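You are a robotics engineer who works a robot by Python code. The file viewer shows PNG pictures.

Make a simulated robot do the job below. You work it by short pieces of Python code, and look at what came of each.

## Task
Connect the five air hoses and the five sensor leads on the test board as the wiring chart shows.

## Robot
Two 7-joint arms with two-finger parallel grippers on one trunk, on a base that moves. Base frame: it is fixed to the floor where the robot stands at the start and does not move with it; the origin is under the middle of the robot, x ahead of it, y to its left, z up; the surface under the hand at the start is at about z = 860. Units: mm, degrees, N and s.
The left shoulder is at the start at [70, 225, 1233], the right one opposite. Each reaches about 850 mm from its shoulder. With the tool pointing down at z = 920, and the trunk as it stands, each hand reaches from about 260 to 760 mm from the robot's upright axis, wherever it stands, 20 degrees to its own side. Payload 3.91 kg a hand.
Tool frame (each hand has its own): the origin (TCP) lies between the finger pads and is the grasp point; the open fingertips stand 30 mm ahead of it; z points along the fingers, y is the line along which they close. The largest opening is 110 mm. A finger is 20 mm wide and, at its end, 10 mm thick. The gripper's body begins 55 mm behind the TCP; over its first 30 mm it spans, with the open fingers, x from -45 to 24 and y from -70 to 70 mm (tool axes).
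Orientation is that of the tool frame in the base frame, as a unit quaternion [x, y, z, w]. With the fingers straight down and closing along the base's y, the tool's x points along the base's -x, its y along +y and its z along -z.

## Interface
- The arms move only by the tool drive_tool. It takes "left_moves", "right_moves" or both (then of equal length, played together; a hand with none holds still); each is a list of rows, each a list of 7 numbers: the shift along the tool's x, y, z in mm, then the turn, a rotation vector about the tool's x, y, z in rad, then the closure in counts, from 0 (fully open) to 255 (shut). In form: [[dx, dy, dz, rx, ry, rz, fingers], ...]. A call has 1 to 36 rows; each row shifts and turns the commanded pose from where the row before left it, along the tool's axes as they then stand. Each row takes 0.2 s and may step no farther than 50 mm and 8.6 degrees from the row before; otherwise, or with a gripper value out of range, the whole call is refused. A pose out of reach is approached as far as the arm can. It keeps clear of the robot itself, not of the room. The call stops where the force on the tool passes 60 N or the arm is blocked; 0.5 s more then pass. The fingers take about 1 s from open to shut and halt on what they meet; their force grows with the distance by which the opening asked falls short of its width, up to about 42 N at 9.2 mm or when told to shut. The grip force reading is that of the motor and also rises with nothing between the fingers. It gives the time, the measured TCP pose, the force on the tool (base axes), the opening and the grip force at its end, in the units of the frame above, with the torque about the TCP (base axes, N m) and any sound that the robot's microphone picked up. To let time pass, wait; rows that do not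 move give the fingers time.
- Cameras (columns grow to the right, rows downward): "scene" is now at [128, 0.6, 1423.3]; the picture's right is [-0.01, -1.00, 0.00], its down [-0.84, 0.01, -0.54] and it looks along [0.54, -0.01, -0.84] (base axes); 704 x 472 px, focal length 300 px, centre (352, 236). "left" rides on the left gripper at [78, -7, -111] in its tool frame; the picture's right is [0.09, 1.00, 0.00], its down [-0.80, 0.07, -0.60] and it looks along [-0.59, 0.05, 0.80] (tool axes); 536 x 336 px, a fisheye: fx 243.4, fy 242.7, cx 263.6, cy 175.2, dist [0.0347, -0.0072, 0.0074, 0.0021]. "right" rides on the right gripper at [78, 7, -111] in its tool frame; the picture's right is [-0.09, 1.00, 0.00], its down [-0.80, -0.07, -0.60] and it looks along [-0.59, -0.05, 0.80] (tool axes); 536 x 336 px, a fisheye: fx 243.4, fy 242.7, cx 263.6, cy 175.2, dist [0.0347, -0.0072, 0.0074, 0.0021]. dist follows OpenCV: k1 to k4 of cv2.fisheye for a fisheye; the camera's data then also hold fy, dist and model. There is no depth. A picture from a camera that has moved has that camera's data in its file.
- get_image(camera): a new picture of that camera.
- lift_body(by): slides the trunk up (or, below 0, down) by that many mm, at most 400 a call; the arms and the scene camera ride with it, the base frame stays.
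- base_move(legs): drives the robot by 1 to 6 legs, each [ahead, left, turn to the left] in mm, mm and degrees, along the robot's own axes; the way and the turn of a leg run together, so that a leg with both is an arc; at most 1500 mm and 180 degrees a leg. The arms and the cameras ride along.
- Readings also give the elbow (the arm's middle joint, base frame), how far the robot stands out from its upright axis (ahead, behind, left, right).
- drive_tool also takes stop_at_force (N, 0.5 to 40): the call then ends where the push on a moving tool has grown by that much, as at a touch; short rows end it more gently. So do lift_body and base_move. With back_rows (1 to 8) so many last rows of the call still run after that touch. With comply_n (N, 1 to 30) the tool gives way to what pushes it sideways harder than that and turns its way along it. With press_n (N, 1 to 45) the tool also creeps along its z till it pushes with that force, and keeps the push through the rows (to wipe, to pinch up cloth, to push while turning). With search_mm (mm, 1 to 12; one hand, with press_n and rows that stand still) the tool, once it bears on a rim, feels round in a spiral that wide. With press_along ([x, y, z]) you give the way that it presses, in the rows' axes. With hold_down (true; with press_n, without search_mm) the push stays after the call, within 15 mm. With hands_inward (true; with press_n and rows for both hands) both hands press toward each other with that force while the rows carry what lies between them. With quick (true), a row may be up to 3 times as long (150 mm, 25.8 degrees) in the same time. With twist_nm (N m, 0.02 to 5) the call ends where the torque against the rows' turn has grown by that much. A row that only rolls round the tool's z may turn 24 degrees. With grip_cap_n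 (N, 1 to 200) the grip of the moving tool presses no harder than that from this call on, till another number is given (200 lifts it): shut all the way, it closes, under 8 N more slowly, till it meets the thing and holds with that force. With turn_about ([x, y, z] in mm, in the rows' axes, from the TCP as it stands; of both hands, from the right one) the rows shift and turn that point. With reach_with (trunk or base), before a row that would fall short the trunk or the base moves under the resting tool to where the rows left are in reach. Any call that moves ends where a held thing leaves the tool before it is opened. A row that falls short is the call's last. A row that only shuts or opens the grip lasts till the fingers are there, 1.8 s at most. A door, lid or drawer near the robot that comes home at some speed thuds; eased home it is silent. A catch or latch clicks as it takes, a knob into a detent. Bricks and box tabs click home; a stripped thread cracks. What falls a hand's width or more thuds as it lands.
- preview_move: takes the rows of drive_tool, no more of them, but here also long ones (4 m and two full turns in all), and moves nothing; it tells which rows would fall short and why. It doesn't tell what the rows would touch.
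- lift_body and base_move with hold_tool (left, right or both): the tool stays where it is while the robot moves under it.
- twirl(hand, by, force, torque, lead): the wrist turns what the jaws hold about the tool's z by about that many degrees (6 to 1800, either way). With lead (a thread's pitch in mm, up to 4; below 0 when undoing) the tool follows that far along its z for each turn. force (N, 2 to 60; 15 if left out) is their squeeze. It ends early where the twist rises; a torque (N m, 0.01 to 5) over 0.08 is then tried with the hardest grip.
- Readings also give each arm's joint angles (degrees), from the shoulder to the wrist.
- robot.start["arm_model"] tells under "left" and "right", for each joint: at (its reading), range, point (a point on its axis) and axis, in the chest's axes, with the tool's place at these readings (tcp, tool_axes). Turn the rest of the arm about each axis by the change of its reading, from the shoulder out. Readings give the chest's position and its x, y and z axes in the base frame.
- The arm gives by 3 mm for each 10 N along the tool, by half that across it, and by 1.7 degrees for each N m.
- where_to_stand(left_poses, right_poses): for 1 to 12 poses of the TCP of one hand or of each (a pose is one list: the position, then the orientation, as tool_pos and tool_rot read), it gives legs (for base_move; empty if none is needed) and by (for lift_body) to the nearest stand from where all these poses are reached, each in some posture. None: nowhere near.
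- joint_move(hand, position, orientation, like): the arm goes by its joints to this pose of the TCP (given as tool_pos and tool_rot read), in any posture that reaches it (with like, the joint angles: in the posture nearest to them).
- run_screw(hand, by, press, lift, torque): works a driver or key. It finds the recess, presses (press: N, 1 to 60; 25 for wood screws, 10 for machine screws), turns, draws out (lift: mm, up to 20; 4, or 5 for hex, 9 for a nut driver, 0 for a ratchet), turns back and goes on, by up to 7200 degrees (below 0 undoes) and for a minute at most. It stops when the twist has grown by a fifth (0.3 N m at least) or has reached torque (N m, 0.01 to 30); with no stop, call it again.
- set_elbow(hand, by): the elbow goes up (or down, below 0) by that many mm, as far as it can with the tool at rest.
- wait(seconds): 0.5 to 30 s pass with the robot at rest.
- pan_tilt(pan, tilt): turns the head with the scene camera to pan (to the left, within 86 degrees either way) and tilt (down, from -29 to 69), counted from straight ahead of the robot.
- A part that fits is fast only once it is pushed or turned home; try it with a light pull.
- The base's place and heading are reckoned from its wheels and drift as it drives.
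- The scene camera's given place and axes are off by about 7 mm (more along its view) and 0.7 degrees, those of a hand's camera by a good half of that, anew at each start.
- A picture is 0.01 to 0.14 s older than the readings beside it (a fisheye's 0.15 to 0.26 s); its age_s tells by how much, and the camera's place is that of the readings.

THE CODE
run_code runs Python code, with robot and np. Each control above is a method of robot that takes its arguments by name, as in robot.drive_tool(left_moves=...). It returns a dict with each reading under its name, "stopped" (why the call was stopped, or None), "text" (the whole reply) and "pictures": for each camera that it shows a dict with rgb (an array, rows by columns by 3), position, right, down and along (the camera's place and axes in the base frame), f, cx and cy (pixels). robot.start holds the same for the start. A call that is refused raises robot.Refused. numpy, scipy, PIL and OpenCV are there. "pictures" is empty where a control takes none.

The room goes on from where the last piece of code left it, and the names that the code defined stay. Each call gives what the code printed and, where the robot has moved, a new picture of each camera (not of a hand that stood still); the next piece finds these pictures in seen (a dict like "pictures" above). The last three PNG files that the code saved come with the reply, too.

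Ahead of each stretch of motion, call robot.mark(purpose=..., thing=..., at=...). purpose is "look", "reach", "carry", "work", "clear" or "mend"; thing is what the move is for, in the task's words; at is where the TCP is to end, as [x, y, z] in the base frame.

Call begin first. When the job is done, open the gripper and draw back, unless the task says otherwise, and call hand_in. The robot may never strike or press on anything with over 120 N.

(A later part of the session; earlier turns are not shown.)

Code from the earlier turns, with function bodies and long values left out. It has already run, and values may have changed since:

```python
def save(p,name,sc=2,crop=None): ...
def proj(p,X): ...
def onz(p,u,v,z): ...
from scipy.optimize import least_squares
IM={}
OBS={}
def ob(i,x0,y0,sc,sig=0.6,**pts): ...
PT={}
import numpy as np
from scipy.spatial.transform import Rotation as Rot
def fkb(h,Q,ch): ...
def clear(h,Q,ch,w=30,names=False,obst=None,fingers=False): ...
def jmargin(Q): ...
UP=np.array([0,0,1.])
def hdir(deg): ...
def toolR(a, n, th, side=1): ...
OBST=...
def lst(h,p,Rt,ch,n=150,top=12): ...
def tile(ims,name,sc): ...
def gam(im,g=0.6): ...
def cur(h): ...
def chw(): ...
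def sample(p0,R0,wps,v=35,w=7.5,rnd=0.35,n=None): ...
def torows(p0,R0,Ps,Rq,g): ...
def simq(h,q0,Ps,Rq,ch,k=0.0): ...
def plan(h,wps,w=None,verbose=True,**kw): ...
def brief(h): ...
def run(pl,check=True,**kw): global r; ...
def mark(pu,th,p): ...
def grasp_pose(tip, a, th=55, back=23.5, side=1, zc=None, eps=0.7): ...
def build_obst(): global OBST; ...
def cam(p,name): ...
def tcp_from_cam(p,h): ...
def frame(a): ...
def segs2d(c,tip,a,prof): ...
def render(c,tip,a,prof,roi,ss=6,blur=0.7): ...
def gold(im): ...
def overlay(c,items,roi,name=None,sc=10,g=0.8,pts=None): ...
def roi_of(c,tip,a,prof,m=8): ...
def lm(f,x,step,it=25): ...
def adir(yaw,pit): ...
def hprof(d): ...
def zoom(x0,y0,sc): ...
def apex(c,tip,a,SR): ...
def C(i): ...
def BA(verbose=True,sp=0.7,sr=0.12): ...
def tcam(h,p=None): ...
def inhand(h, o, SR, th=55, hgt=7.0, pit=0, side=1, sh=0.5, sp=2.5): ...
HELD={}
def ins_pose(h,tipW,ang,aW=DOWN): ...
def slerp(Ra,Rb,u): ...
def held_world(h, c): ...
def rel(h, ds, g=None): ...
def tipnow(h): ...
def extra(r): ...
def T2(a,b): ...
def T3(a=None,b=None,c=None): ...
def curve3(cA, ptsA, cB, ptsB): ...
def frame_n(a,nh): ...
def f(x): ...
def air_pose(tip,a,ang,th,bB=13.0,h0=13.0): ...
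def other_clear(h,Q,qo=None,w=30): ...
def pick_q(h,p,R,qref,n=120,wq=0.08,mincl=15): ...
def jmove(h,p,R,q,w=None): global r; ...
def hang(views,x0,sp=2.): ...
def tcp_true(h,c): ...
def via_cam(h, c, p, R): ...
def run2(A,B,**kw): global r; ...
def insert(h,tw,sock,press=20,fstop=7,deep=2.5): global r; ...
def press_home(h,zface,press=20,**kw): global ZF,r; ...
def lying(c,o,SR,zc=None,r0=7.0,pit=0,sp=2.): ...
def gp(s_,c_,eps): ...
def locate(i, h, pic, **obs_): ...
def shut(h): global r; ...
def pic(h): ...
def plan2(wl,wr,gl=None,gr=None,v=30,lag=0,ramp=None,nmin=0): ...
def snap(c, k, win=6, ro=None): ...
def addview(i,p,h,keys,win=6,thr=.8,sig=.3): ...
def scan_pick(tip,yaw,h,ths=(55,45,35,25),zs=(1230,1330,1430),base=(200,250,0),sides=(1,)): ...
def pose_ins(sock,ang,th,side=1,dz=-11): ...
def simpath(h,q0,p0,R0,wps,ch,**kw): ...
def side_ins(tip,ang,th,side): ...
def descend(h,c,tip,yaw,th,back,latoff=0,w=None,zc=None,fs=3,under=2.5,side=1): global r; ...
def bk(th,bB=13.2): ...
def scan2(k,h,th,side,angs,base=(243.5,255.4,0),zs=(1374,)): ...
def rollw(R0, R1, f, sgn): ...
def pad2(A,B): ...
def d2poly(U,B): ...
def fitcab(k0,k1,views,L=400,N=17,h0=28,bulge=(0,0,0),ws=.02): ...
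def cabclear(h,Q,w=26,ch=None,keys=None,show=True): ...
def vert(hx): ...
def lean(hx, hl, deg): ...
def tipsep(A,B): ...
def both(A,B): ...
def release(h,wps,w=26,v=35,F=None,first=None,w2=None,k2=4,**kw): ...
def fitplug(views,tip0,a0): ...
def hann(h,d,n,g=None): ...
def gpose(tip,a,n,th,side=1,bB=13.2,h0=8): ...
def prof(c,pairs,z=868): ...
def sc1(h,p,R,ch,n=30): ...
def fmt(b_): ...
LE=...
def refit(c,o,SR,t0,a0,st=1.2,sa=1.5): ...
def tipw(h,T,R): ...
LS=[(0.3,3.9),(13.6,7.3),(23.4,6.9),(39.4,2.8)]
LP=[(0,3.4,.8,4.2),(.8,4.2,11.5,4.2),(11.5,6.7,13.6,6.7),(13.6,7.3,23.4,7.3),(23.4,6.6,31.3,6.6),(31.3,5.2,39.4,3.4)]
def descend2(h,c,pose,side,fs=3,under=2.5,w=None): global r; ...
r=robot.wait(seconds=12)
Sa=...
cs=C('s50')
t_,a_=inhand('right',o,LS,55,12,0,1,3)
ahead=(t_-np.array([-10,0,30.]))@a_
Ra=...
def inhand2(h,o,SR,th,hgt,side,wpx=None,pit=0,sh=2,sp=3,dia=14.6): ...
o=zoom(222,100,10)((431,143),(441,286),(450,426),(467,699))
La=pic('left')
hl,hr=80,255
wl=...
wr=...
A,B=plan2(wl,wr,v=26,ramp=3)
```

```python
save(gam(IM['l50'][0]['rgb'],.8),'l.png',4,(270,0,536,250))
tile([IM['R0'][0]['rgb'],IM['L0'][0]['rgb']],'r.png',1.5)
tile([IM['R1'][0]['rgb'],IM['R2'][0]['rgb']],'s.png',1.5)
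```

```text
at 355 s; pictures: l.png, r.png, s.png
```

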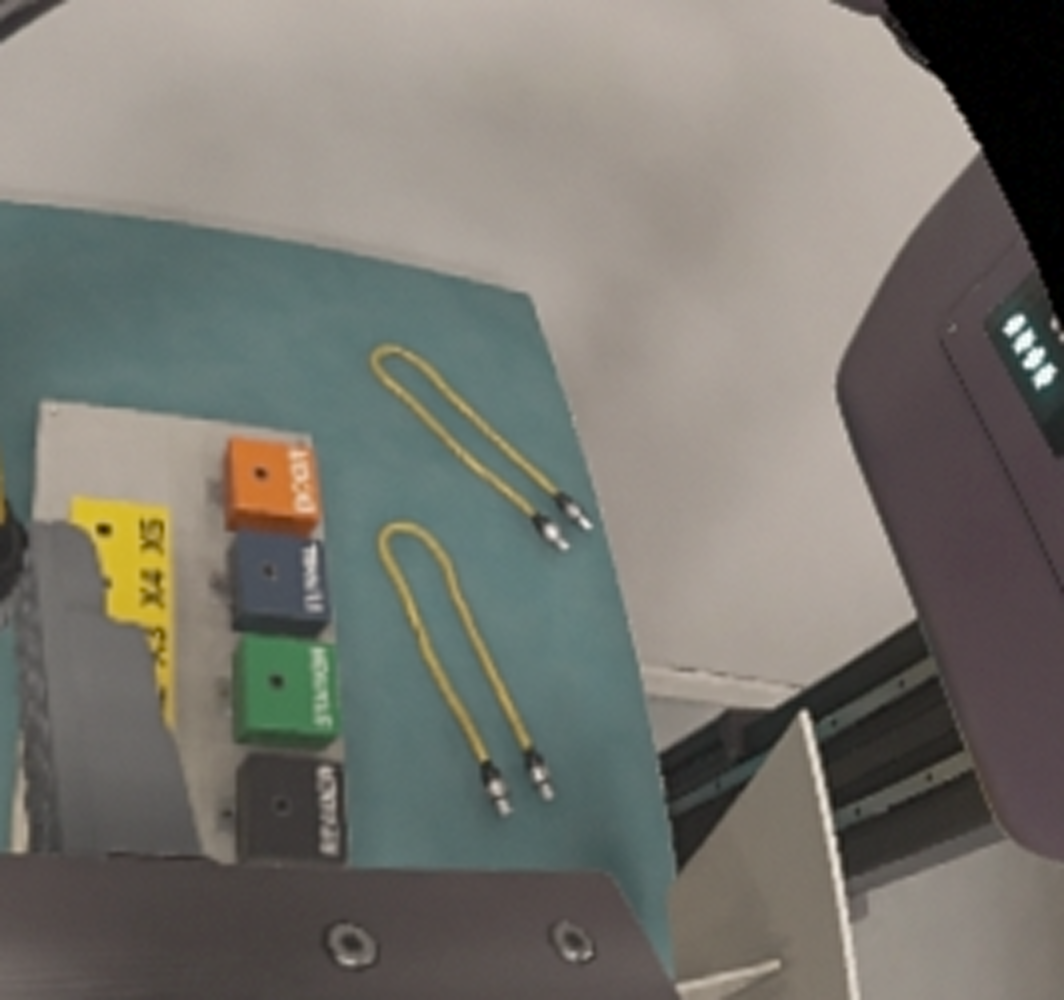

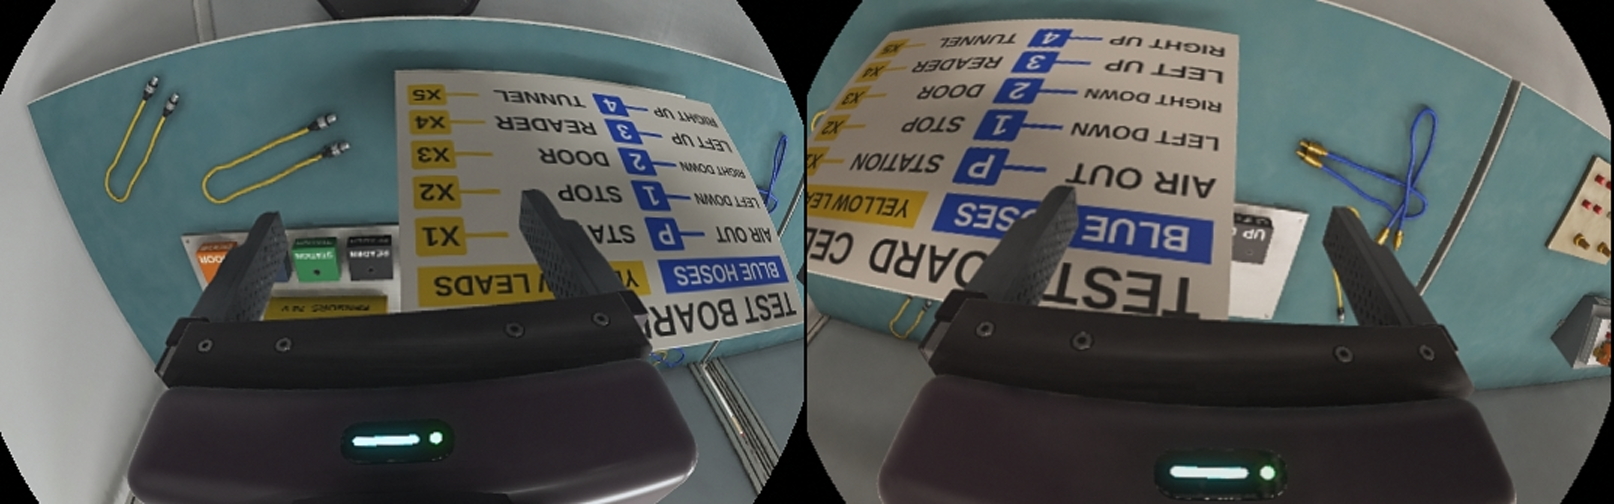

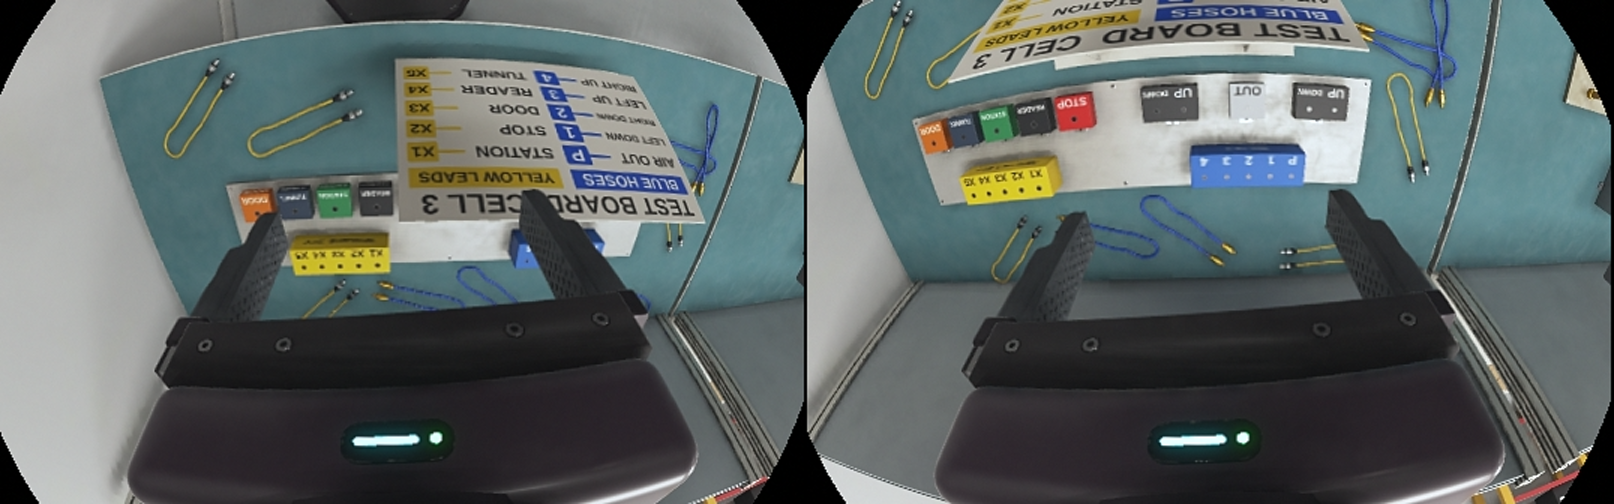

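```python
c=C('l50');z4=zoom(270,0,4)
for u in z4((648,694),(760,711)): print('skirting foot',onz(c,*u,0))
for u in z4((645,664),(800,688)): print('skirting top',[onz(c,*u,z).round() for z in(60,80,100)])
c=C('R0');save(gam(IM['R0'][0]['rgb'],.8),'r.png',8,(110,0,190,40));c1=C('R1');save(gam(IM['R1'][0]['rgb'],.8),'l.png',8,(110,0,190,40))
```

```text
skirting foot [-640.3 -625.8    0. ]
skirting foot [-969.  -602.8    0. ]
skirting top [array([-594., -660.,   60.]), array([-575., -649.,   80.]), array([-555., -638.,  100.])]
skirting top [array([-1054.,  -633.,    60.]), array([-1028.,  -623.,    80.]), array([-1002.,  -613.,   100.])]
at 355 s; pictures: r.png, l.png
```

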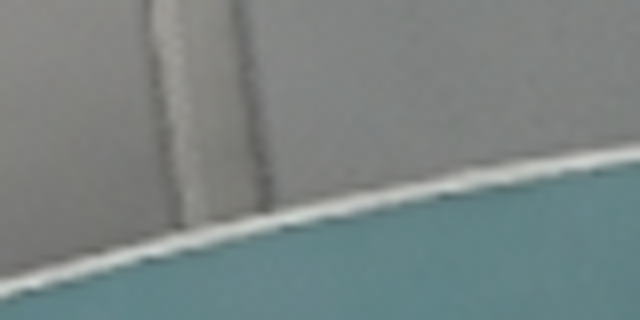

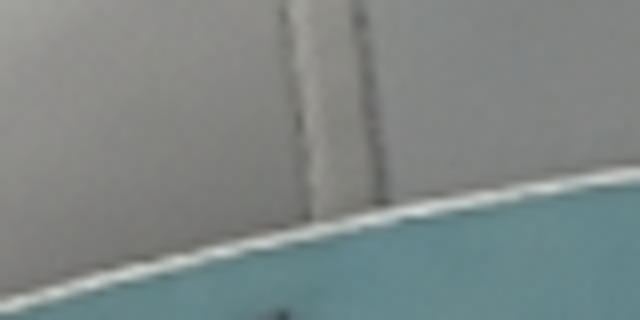

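```python
z8=zoom(110,0,8)
for cc,pts in((c,((238,10),(268,205))),(c1,((360,10),(385,200)))):
    for u in z8(*pts): print('foot',onz(cc,*u,0))
for cc,pts in((c,((150,10),(178,222))),(c1,((285,10),(308,215)))):
    for u in z8(*pts): print('top',[onz(cc,*u,z).round() for z in(80,100)])
```

```text
foot [  -1.2 -655.6    0. ]
foot [ 136.7 -662.2    0. ]
foot [  -8.5 -658.4    0. ]
foot [ 143.3 -667.     0. ]
top [array([  -6., -678.,   80.]), array([  -2., -668.,  100.])]
top [array([ 136., -689.,   80.]), array([ 137., -679.,  100.])]
top [array([ -12., -683.,   80.]), array([  -9., -673.,  100.])]
top [array([ 143., -696.,   80.]), array([ 145., -687.,  100.])]
at 355 s; pictures: none, as the robot has not moved
```

```python
o_=OBST['rwall'];OBST['rwall']=(np.array([580.,-749.,1300.]),o_[1],o_[2])
ch=chw();pR,RR=cur('right');q0=np.array(r['right_joint angles'])
def swivel(h,p,R,q,dz,ch):
    # the posture with the same tool pose and the elbow higher by dz
    z0=fkb(h,q[None],ch)[2][0,3,2]
    def f(x):
        F=fkb(h,x[None],ch);return np.r_[F[0][0]-p,Rot.from_matrix(F[1][0]@R.T).as_rotvec()*300,(F[2][0,3,2]-z0-dz),(x-q)*.002]
    return least_squares(f,q).x
for dz in(0,-50,-90,-130):
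    q=swivel('right',pR,RR,q0,dz,ch);print(dz,q.round(),clear('right',q[None],ch,20,True))
    Ps,Rq=sample(pR,RR,wr,v=26);Q,OK=simq('right',q,Ps,Rq,ch);cl,nm=clear('right',Q,ch,20,True);print('   ',OK.all(),cl.min().round(),nm[cl.argmin()],jmargin(Q).min().round(),Q[-1].round(),fkb('right',Q[-1:],ch)[2][0,3].round())
lst('right',*wr[-1],ch)
```

```text
0 [  75.   17. -100.   61.  -53.   25.   40.] (array([79.8]), array(['wall'], dtype='<U5'))
    True 22.0 rwall 16.0 [  57.   81. -106.  125.  -23.   -4.   40.] [ 353. -604. 1335.]
-50 [ 63.  15. -74.  53. -70.   8.  24.] (array([77.2]), array(['wall'], dtype='<U5'))
    True 21.0 rwall 13.0 [ 20.  81. -66. 125. -29.  -5.  37.] [ 331. -604. 1316.]
-90 [ 53.   9. -46.  47. -82. -15.  12.] (array([66.2]), array(['wall'], dtype='<U5'))
    True 30.0 rwall 1.0 [-20.  69. -20. 124. -43.  -9.  30.] [ 280. -588. 1263.]
-130 [ 42. -12.  16.  40. -93. -76.  -8.] (array([32.2]), array(['self'], dtype='<U5'))
    False -29.0 self 0.0 [ -20.  -22.   12.  122.   64. -112. -158.] [ 224. -199. 1108.]
[-27  54  -4 123 -58 -14  24] cl 71 rwall jm 20 elbow [ 238 -551 1208]
[-18  70 -22 124 -42  -8  31] cl 35 rwall jm 19 elbow [ 284 -590 1268]
[ -4  77 -40 125 -34  -7  34] cl 27 rwall jm 19 elbow [ 310 -600 1295]
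[ 16  80 -62 125 -29  -5  37] cl 24 rwall jm 18 elbow [ 328 -603 1313]
[  52   81 -101  125  -24   -4   39] cl 24 rwall jm 18 elbow [ 349 -604 1332]
[  68   80 -118  126  -21   -4   41] cl 26 rwall jm 18 elbow [ 360 -603 1341]
[ 30  81 -78 125 -27  -5  38] cl 24 rwall jm 18 elbow [ 337 -604 1321]
[-27  38   5 121 -73 -21  19] cl 75 sens jm 11 elbow [ 212 -496 1158]
[ 91 -16 143 120  80 -25  84] cl 68 self jm 3 elbow [ 595 -241 1366]
[  91   76 -144  126  -15   -3   44] cl 31 rwall jm 2 elbow [ 384 -599 1360]
[ -20  -20   10  122   68 -113 -160] cl -24 self jm 2 elbow [ 222 -210 1104]
at 355 s; pictures: none, as the robot has not moved
```

```python
HELD['right']=inhand2('right',o,LS,55,11,1,sh=1);hl,hr=80,255
wl=[ins_pose('left',(700,-90,1150),88),ins_pose('left',(655,-225,1000),hl),ins_pose('left',PT['X5']+[1,5,24],hl),ins_pose('left',PT['X5']+[0,0,7],hl)]
wr=[ins_pose('right',(730,-190,985),272),ins_pose('right',(600,-290,980),260),ins_pose('right',PT['TUNNEL']+[4,-6,28],hr),ins_pose('right',PT['TUNNEL']+[0,0,7],hr)]
A,B=plan2(wl,wr,v=26,ramp=3);T=tipsep(A,B)
mark('carry','TUNNEL lead to X5 and the TUNNEL sensor',wr[-1][0])
run2(A,B)
Ra=pic('right');La=pic('left');Sa=pic('scene')
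addview('r51',Ra,'right',['TUNNEL','STATION','READER','DOOR']);addview('l51',La,'left',['X5','X4','TUNNEL','DOOR'])
print(proj(C('r51'),PT['TUNNEL']),proj(C('l51'),PT['X5']))
save(gam(Ra['rgb'],.7),'r.png',8,(205,60,325,180));save(gam(La['rgb'],.7),'l.png',5,(205,70,455,230));save(Sa,'s.png',6,(370,230,520,370))
```

```text
inhand [25.9 12.2 -0.2  2.2 -0.3] res [ 0.  -0.2 -0.   1.3  0.   1.2 -0.1 -2.1  1.2  0.7 -0.2 -0.2  0. ] width px 21.9
plan 19 rows ok True clear 35 ybox@18 jm 35 qend [  66   19 -106   82  -16   21 -130]
plan 19 rows ok True clear 21 rwall@15 jm 17 qend [  55   82 -105  125  -22   -3   39]
between arms 67.0 16
  plug distance max 329 min 109
left t 360.7 stop None pos [ 651.5 -230.9  978.4] F [0.3, 0.8, 0.4] w 12.6 gf 42.1 q [  65   20 -104   82  -18   20 -132] elb [561.4, 222.3, 1249.7] chest z 1376.4 {}
  err [1.5 0.2 1.1]
right t 360.7 stop None pos [ 526.9 -268.2  951.9] F [-0.4, 0.2, -0.5] w 12.1 gf 42.3 q [  52   82 -102  125  -22   -3   38] elb [344.7, -603.2, 1336.0] chest z 1376.4 {}
  err [-0.1  0.4 -1.4]
r51 TUNNEL [1.0, 2.8] q2.7; STATION [2.7, -0.7] q0.2; READER [4.6, -3.3] q0.2; DOOR [2.0, 5.8] q21.0
l51 X5 [0.9, 5.5] q1.1; X4 [0.8, 0.9] q1.0; TUNNEL [1.1, 1.6] q5.0; DOOR [1.1, 1.4] q23.6
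[264.9 105.6] [262.1 160.4]
at 361 s; pictures: scene, right, left, r.png, l.png, s.png
```

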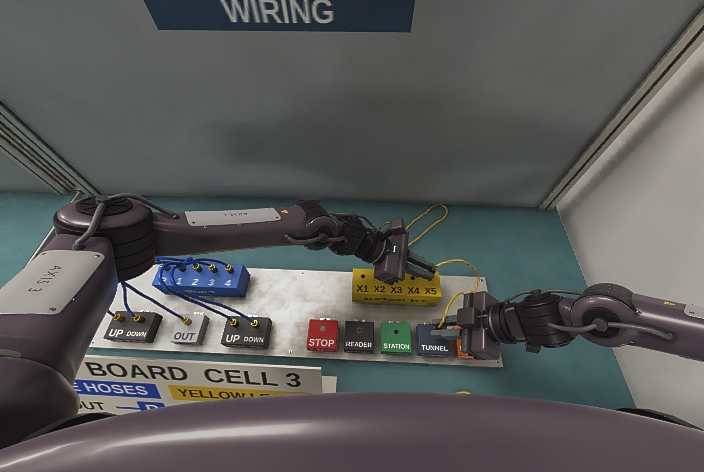

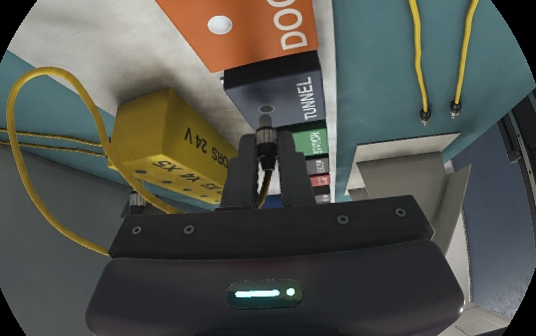

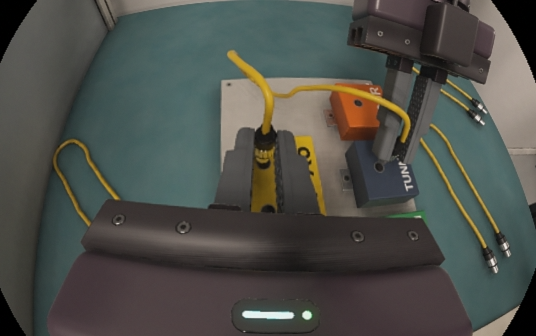

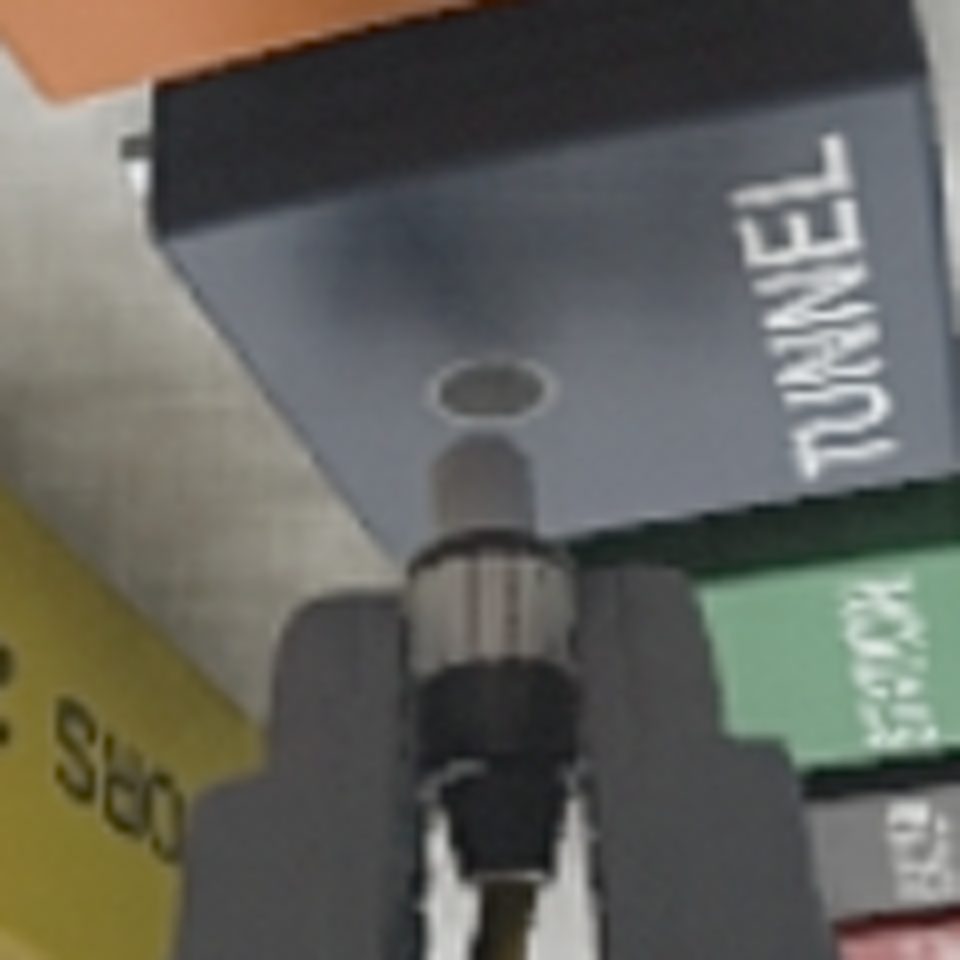

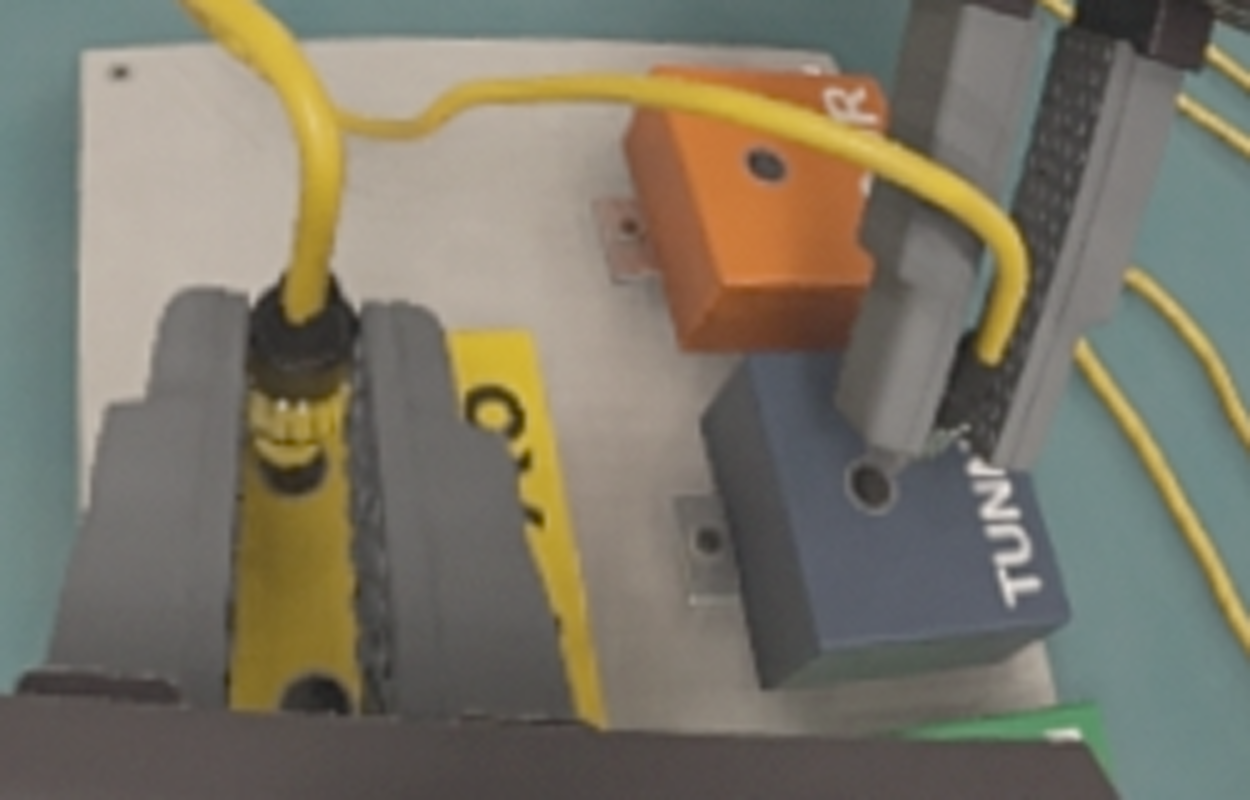

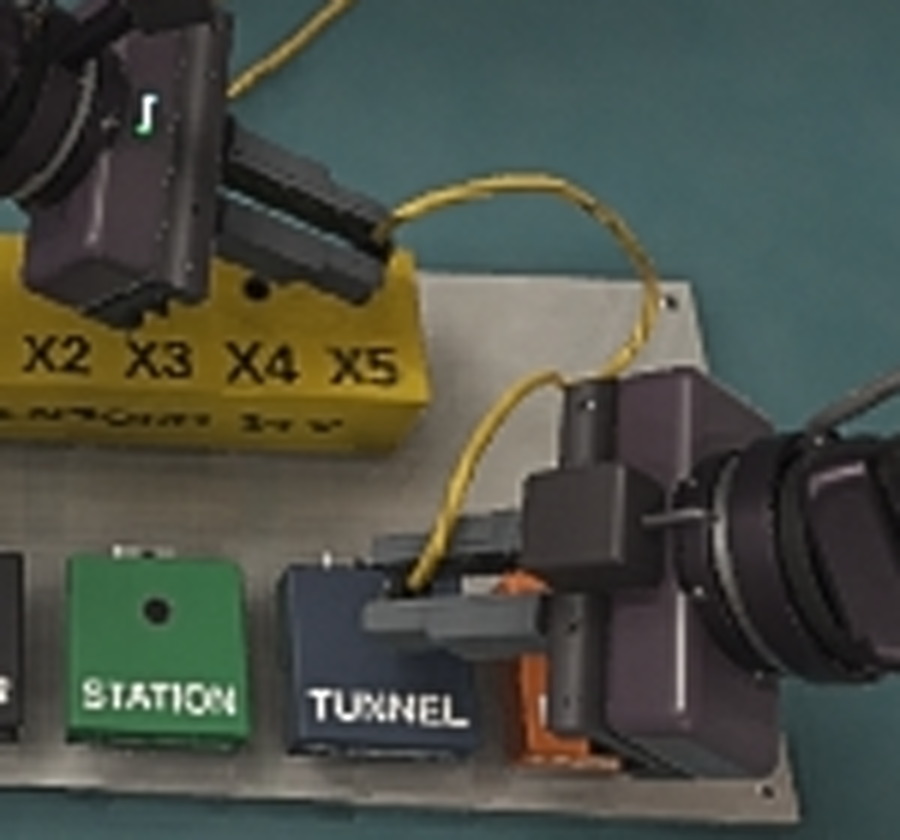

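```python
save(gam(Ra['rgb'],.7),'r.png',12,(115,150,200,215));save(gam(La['rgb'],.7),'l.png',16,(360,140,415,180));save(gam(La['rgb'],.7),'s.png',12,(240,135,290,215))
```

```text
at 361 s; pictures: r.png, l.png, s.png
```

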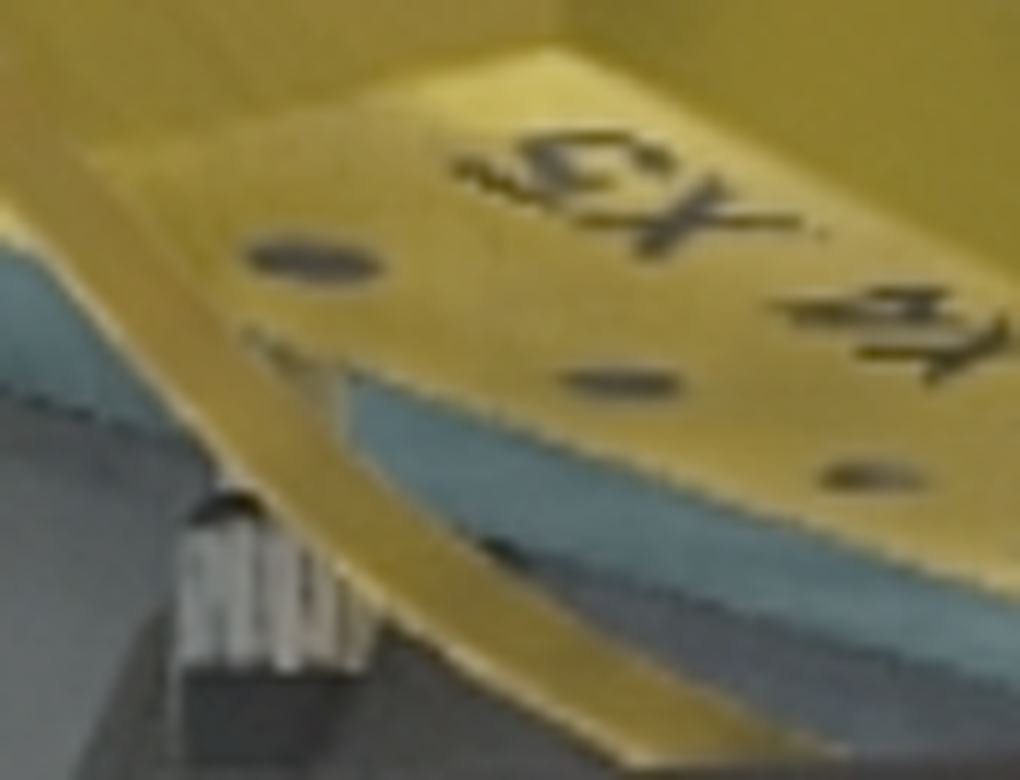

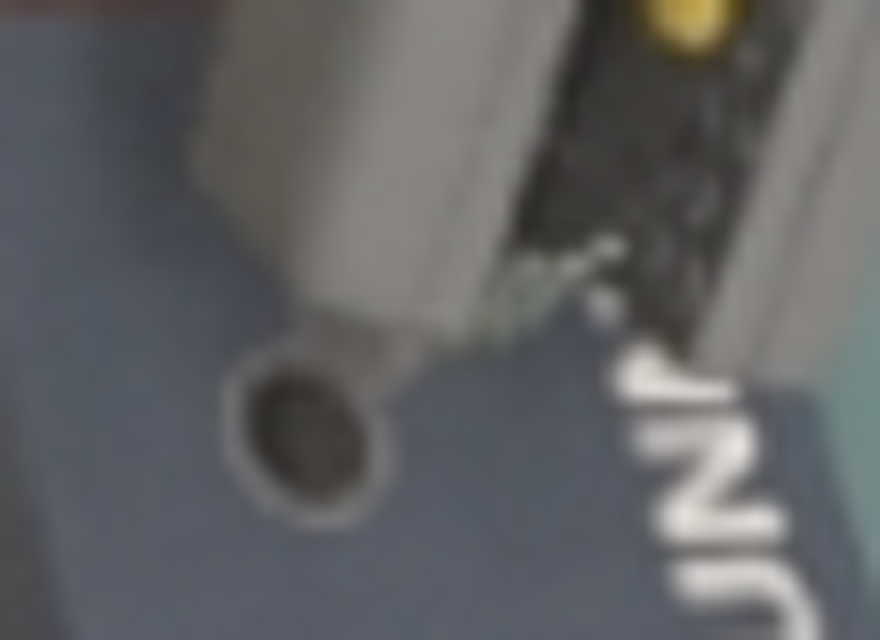

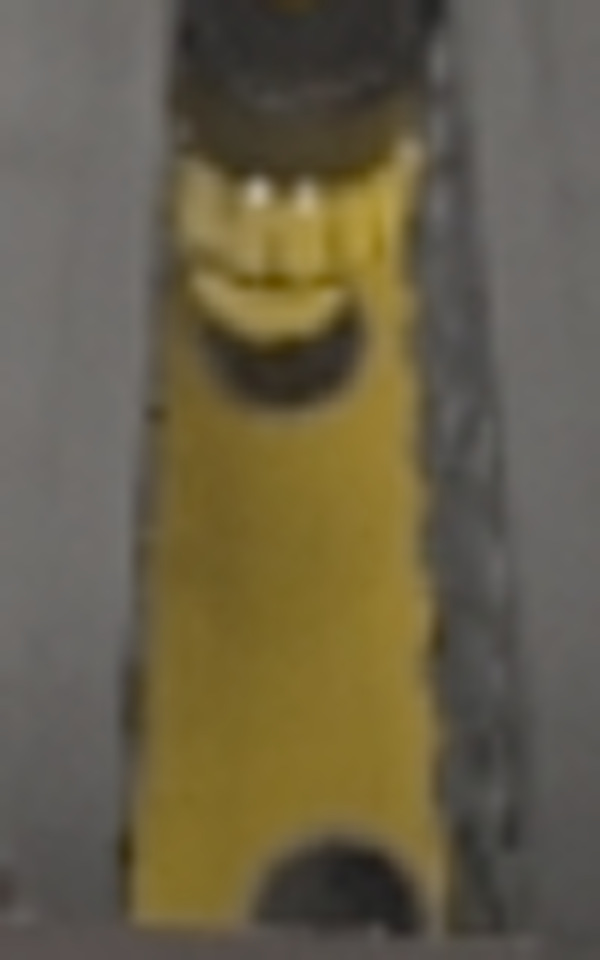

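```python
ob('l51',240,135,12,sig=.35,X5=(283,337));ob('l51',240,135,12,sig=.6,X4=(338,915));ob('l51',360,140,16,sig=.3,TUNNEL=(308,435))
ob('r51',115,150,12,sig=.3,X5=(314,261),X4=(622,384),X3=(872,475));ob('r51',205,60,8,sig=.25,TUNNEL=(492,391))
BA(False,sp=1.5,sr=.25)
for h,i,k in(('right','r51','TUNNEL'),('left','l51','X5')):
    tw,aw=held_world(h,C(i));print(h,tw,aw.round(3),PT[k]-tw, 'reading',tipnow(h),{kk[1]:np.round(np.array(v[:2])-proj(C(i),PT[kk[1]]),1).tolist() for kk,v in OBS.items() if kk[0]==i})
twr,awr=held_world('right',C('r51'));twl,awl=held_world('left',C('l51'))
c=C('l51');overlay(c,[(twr,awr,LP)],(360,130,415,180),name='l.png',sc=16)
c=C('r51');overlay(c,[(twl,awl,LP)],(115,160,170,215),name='r.png',sc=14)
o=zoom(205,60,8)((481,430),(490,548),(497,660),(509,878));print(o-apex(tcam('right'),*HELD['right'],LS))
```

```text
right [ 531.  -256.5  909.7] [ 0.  0. -1.] [-0.7  2.  -7.4] reading [ 530.1 -255.4  907.8] {'TUNNEL': [0.0, -0.0], 'DOOR': [-0.0, 0.0], 'X5': [0.1, 0.0], 'X4': [-0.1, 0.0], 'X3': [0.0, -0.1]}
left [ 646.  -256.9  940.7] [ 0.  0. -1.] [-0.8 -0.3 -8.5] reading [ 646.8 -258.3  940.2] {'X5': [-0.1, 0.0], 'X4': [0.2, -0.1], 'TUNNEL': [0.0, -0.0], 'DOOR': [-0.0, 0.0]}
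[[ 0.  -0.5]
 [ 0.2 -0.6]
 [ 0.1 -0.6]
 [-0.   0.7]]
at 361 s; pictures: l.png, r.png
```

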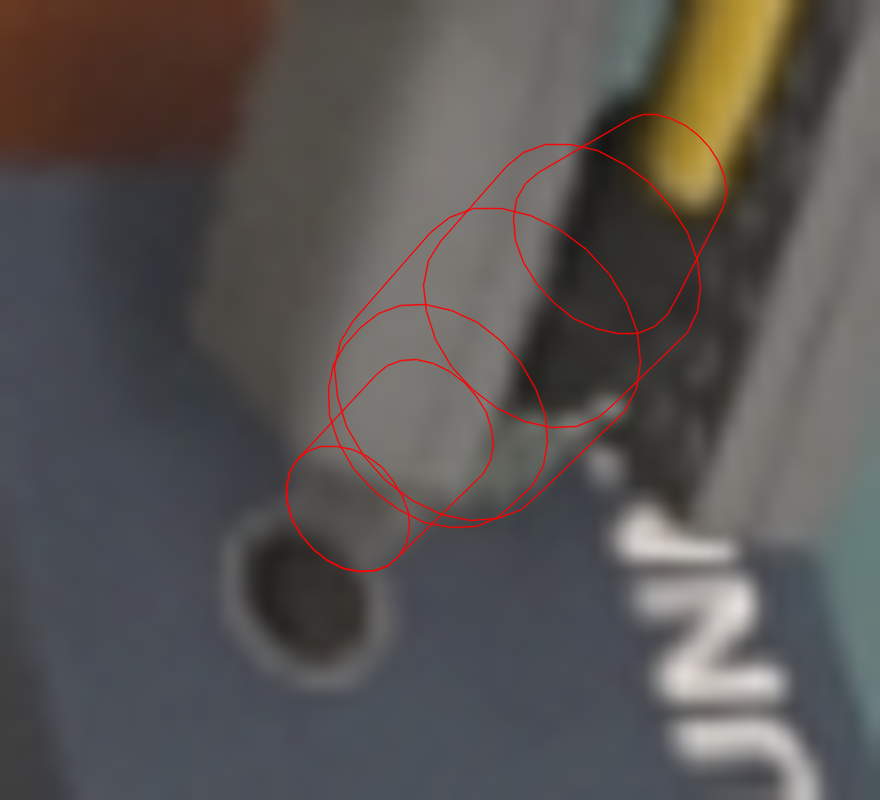

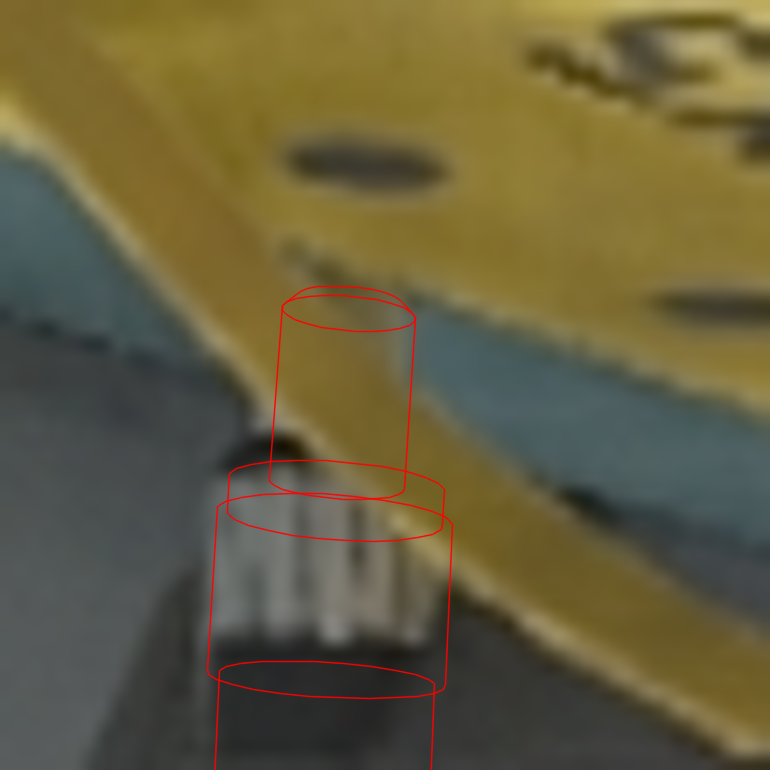

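```python
twl=twl+[0.1,-0.7,-1.4]
mark('work','push the lead plug into the TUNNEL sensor',cur('right')[0]+[0,0,-19])
ok=insert('right',twr,PT['TUNNEL']);extra(r)
Ra=pic('right');save(gam(Ra['rgb'],.7),'r.png',8,(205,60,325,180))
```

```text
depth 4.9 [-0.2, -0.3, -1.4] None stopped in row 11 (r
pressed depth 10.7 [-2.2, -4.5, 20.0] HEARD snap None
  | heard: snap ['left_mean force: [-0.06, -0.07, -0.13]', 'right_mean force: [-1.8, -2.45, 12.66]']
at 365 s; pictures: scene, right, r.png
```

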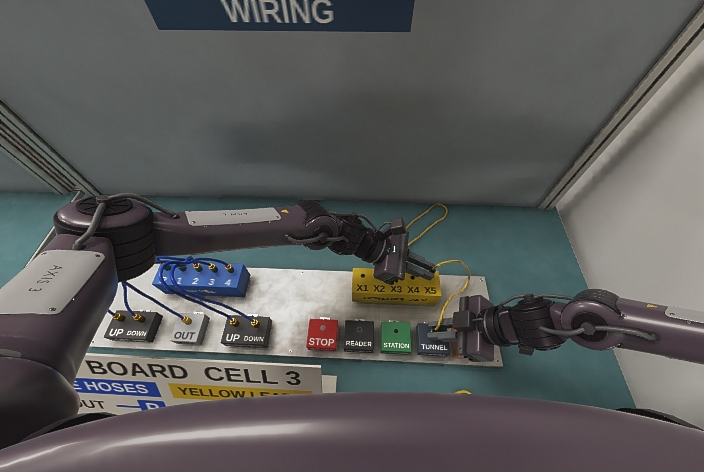

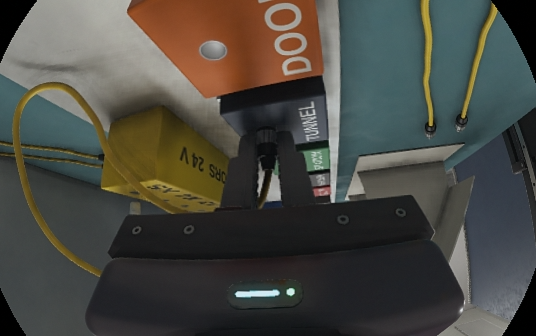

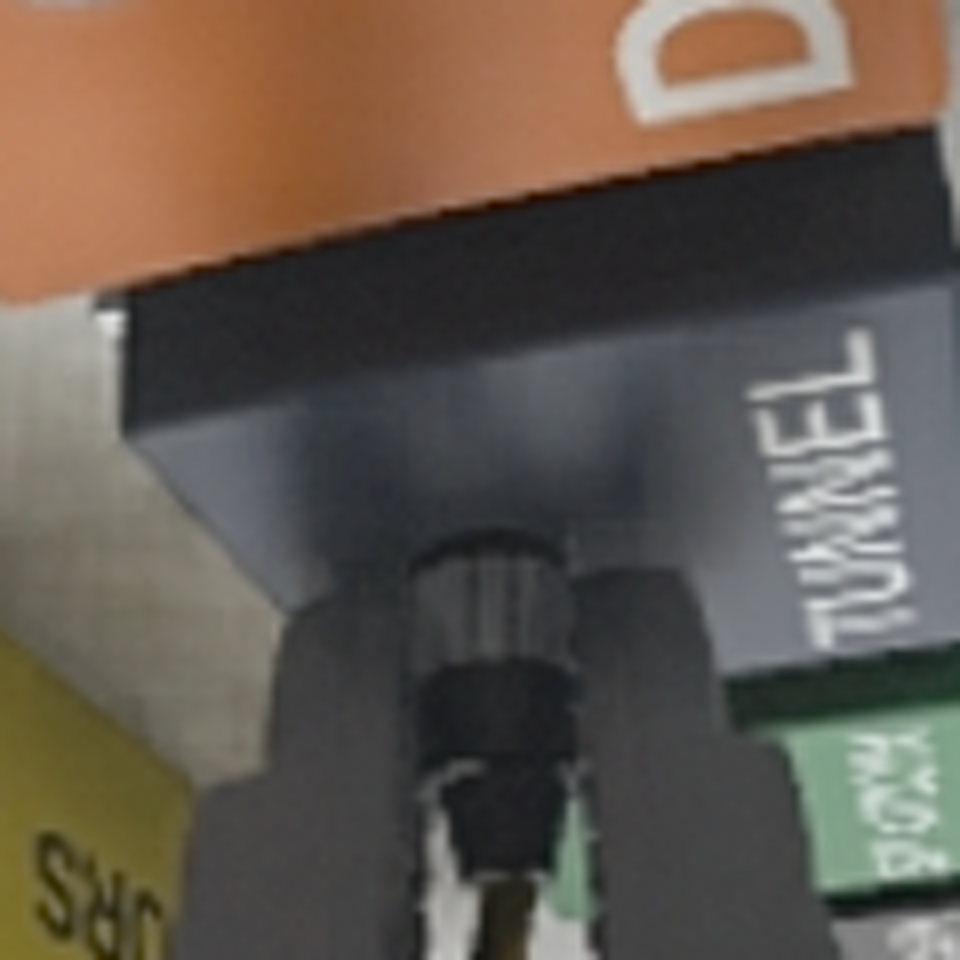

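```python
La=pic('left');u0=OBS[('l51','DOOR')][:2];c=dict(C('l51'));c['rgb']=La['rgb'];u1,q_=snap(c,'DOOR',4);print(np.array(u1)-u0,q_)
d=onz(C('l51'),*u1,PT['DOOR'][2])-PT['DOOR'];print('scene moved',d)
if q_>3 and np.linalg.norm(d)<3: twl=twl-.7*d
mark('work','push the lead plug into X5',cur('left')[0]+[0,0,-19])
ok=insert('left',twl,PT['X5']);extra(r)
La=pic('left');save(gam(La['rgb'],.7),'l.png',5,(205,70,455,230));Ra=pic('right');save(gam(Ra['rgb'],.7),'r.png',8,(90,150,200,235))
```

```text
[-0.8 -0.7] 19.405659308243333
scene moved [ 0.6 -1.   0. ]
depth 7.5 [-1.5, 0.0, -0.8] None stopped in row 11 (l
pressed depth 12.7 [-4.1, 4.0, 19.1] HEARD snap None
  | heard: snap ['left_mean force: [-3.11, 2.95, 11.46]', 'right_mean force: [-1.09, -1.25, 0.97]']
at 369 s; pictures: scene, left, l.png, r.png
```

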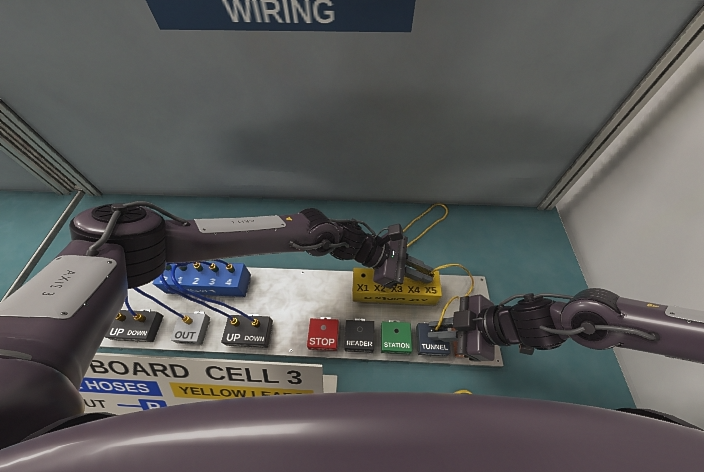

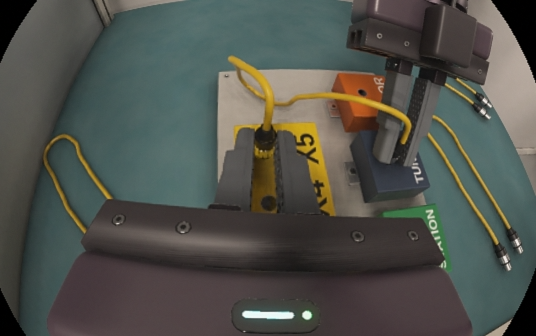

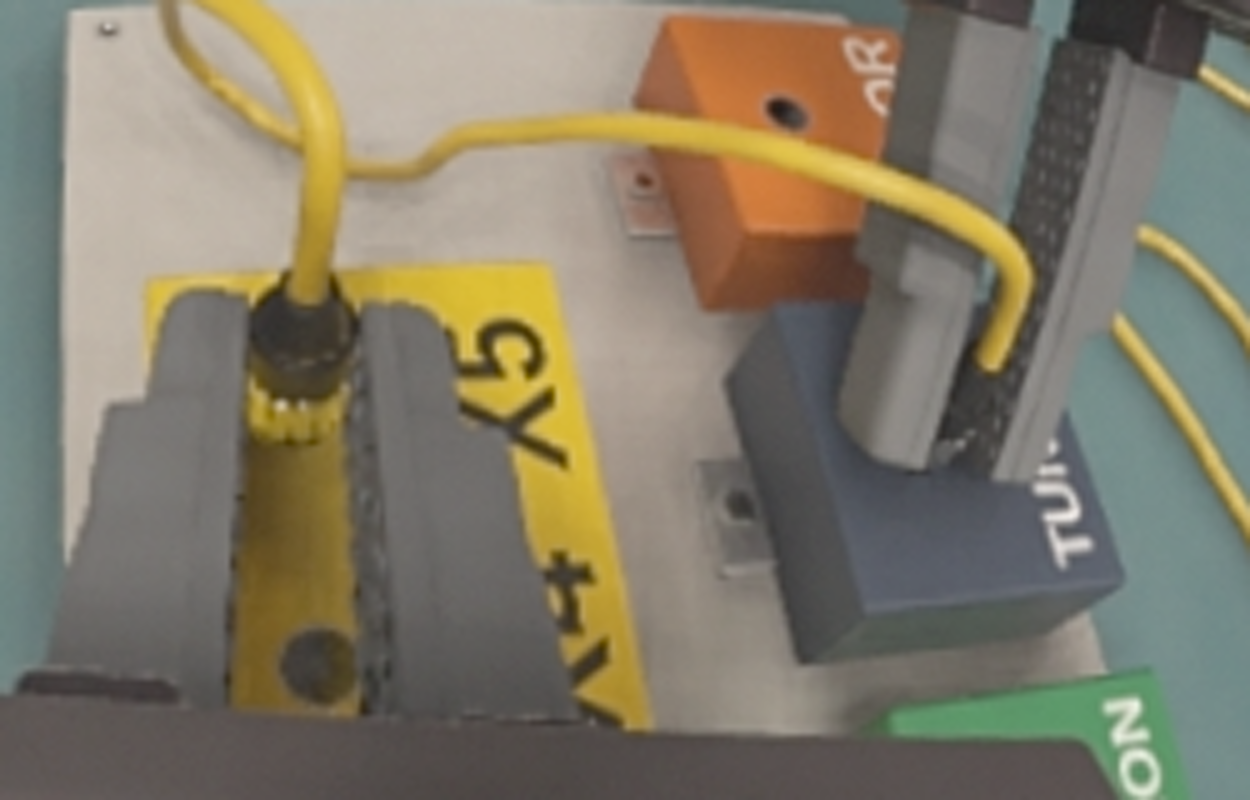

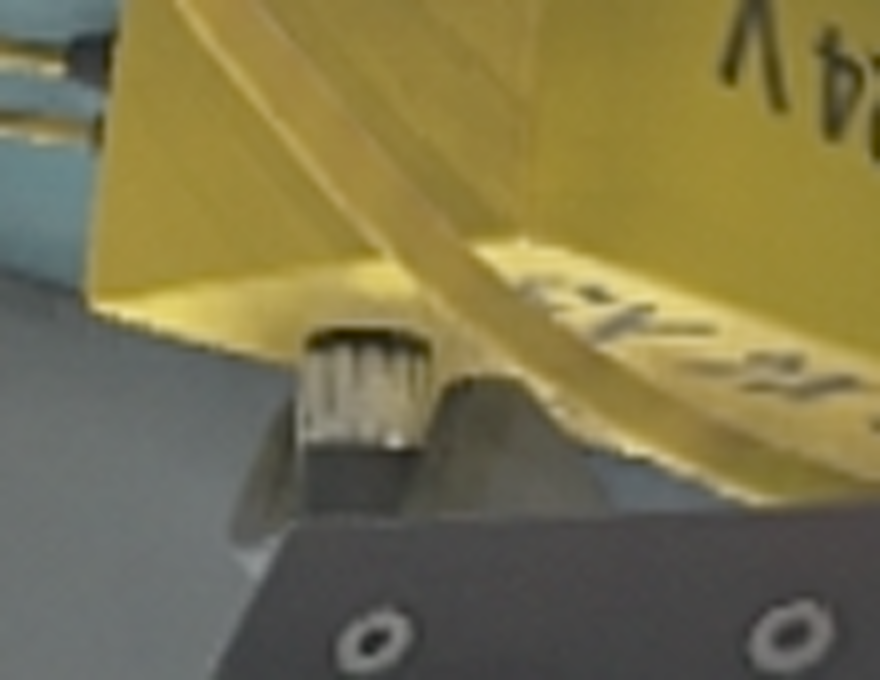

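```python
c=C('r51');save(gam(IM['r51'][0]['rgb'],.7),'r.png',10,(405,80,480,135))
c=C('l51');save(gam(IM['l51'][0]['rgb'],.7),'l.png',10,(470,220,525,285))
pR,RR=cur('right');pL,RL=cur('left');ch=chw()
for nm in('Ba','Bb'):
  tB=np.array([*LE[nm][0],867.3]);pg,Rg=grasp_pose(tB,hdir(LE[nm][1]),th=38,back=bk(38),side=-1)
  wr=[(pR-75*RR[:,2],RR),(np.array([430,-250,1000.]),slerp(RR,Rg,.6)),(pg+[3,-8,55],Rg),(pg+[0,0,25],Rg)]
  plr=release('right',wr,w=26,v=28);print(plr['Q'][::3].round())
  H0=HELD['right'];R_=toolR(np.array([1.,0,0]),UP,38,-1);HELD['right']=(np.array([10,0,30.])+R_.T@np.array([bk(38),0,7.2]),R_.T@np.array([1.,0,0]))
  q=simpath('right',plr['Q'][-1],*wr[-1],[(pg,Rg)],ch)
  pf,Rf=ins_pose('right',(680,-200,1265),250)
  w2=[(pg+[2,-3,30],Rg),(np.array([420,-200,1040.]),rollw(Rg,Rf,.1,-1)),(np.array([500,-235,1240.]),rollw(Rg,Rf,.5,-1)),(pf,Rf)]
  q=simpath('right',q,pg,Rg,w2,ch)
  w3=[ins_pose('right',(560,-150,1050),230),ins_pose('right',PT['READER']+[0,0,-11],222)]
  q=simpath('right',q,pf,Rf,w3,ch)
  HELD['right']=H0
```

```text
plan 14 rows ok True clear 12 rwall@3 jm 5 qend [  46   58 -113  127  -22  -18   22]
[[  56.   81. -107.  123.  -20.   -1.   38.]
 [  59.   93. -104.  131.  -29.    4.   35.]
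 [  57.   91. -106.  138.  -32.   -1.   27.]
 [  52.   75. -110.  136.  -28.  -12.   25.]
 [  47.   60. -113.  129.  -23.  -18.   23.]]
  sim 3 ok True clear 44 table@2 jm 19 [  44   56 -114  122  -20  -17   20]
  sim 26 ok False clear 25 rwall@4 jm 0 [  50   58  -19  122  -80   15 -102]
  sim 14 ok False clear 11 self@8 jm 0 [ -25   38  -46  121    9  -26 -171]
plan 15 rows ok True clear 12 rwall@3 jm 5 qend [  42   61 -116  129  -18  -20   15]
[[  56.   81. -107.  123.  -20.   -1.   38.]
 [  60.   93. -104.  131.  -29.    4.   35.]
 [  58.   91. -106.  137.  -33.    0.   27.]
 [  52.   80. -111.  138.  -28.  -10.   21.]
 [  45.   66. -115.  134.  -22.  -20.   17.]]
  sim 3 ok True clear 44 table@2 jm 16 [  40   58 -116  124  -16  -19   13]
  sim 26 ok False clear 27 rwall@4 jm 0 [  50   58  -19  122  -80   15 -102]
  sim 14 ok False clear 11 self@8 jm 0 [ -25   38  -46  121    9  -26 -171]
at 369 s; pictures: r.png, l.png
```

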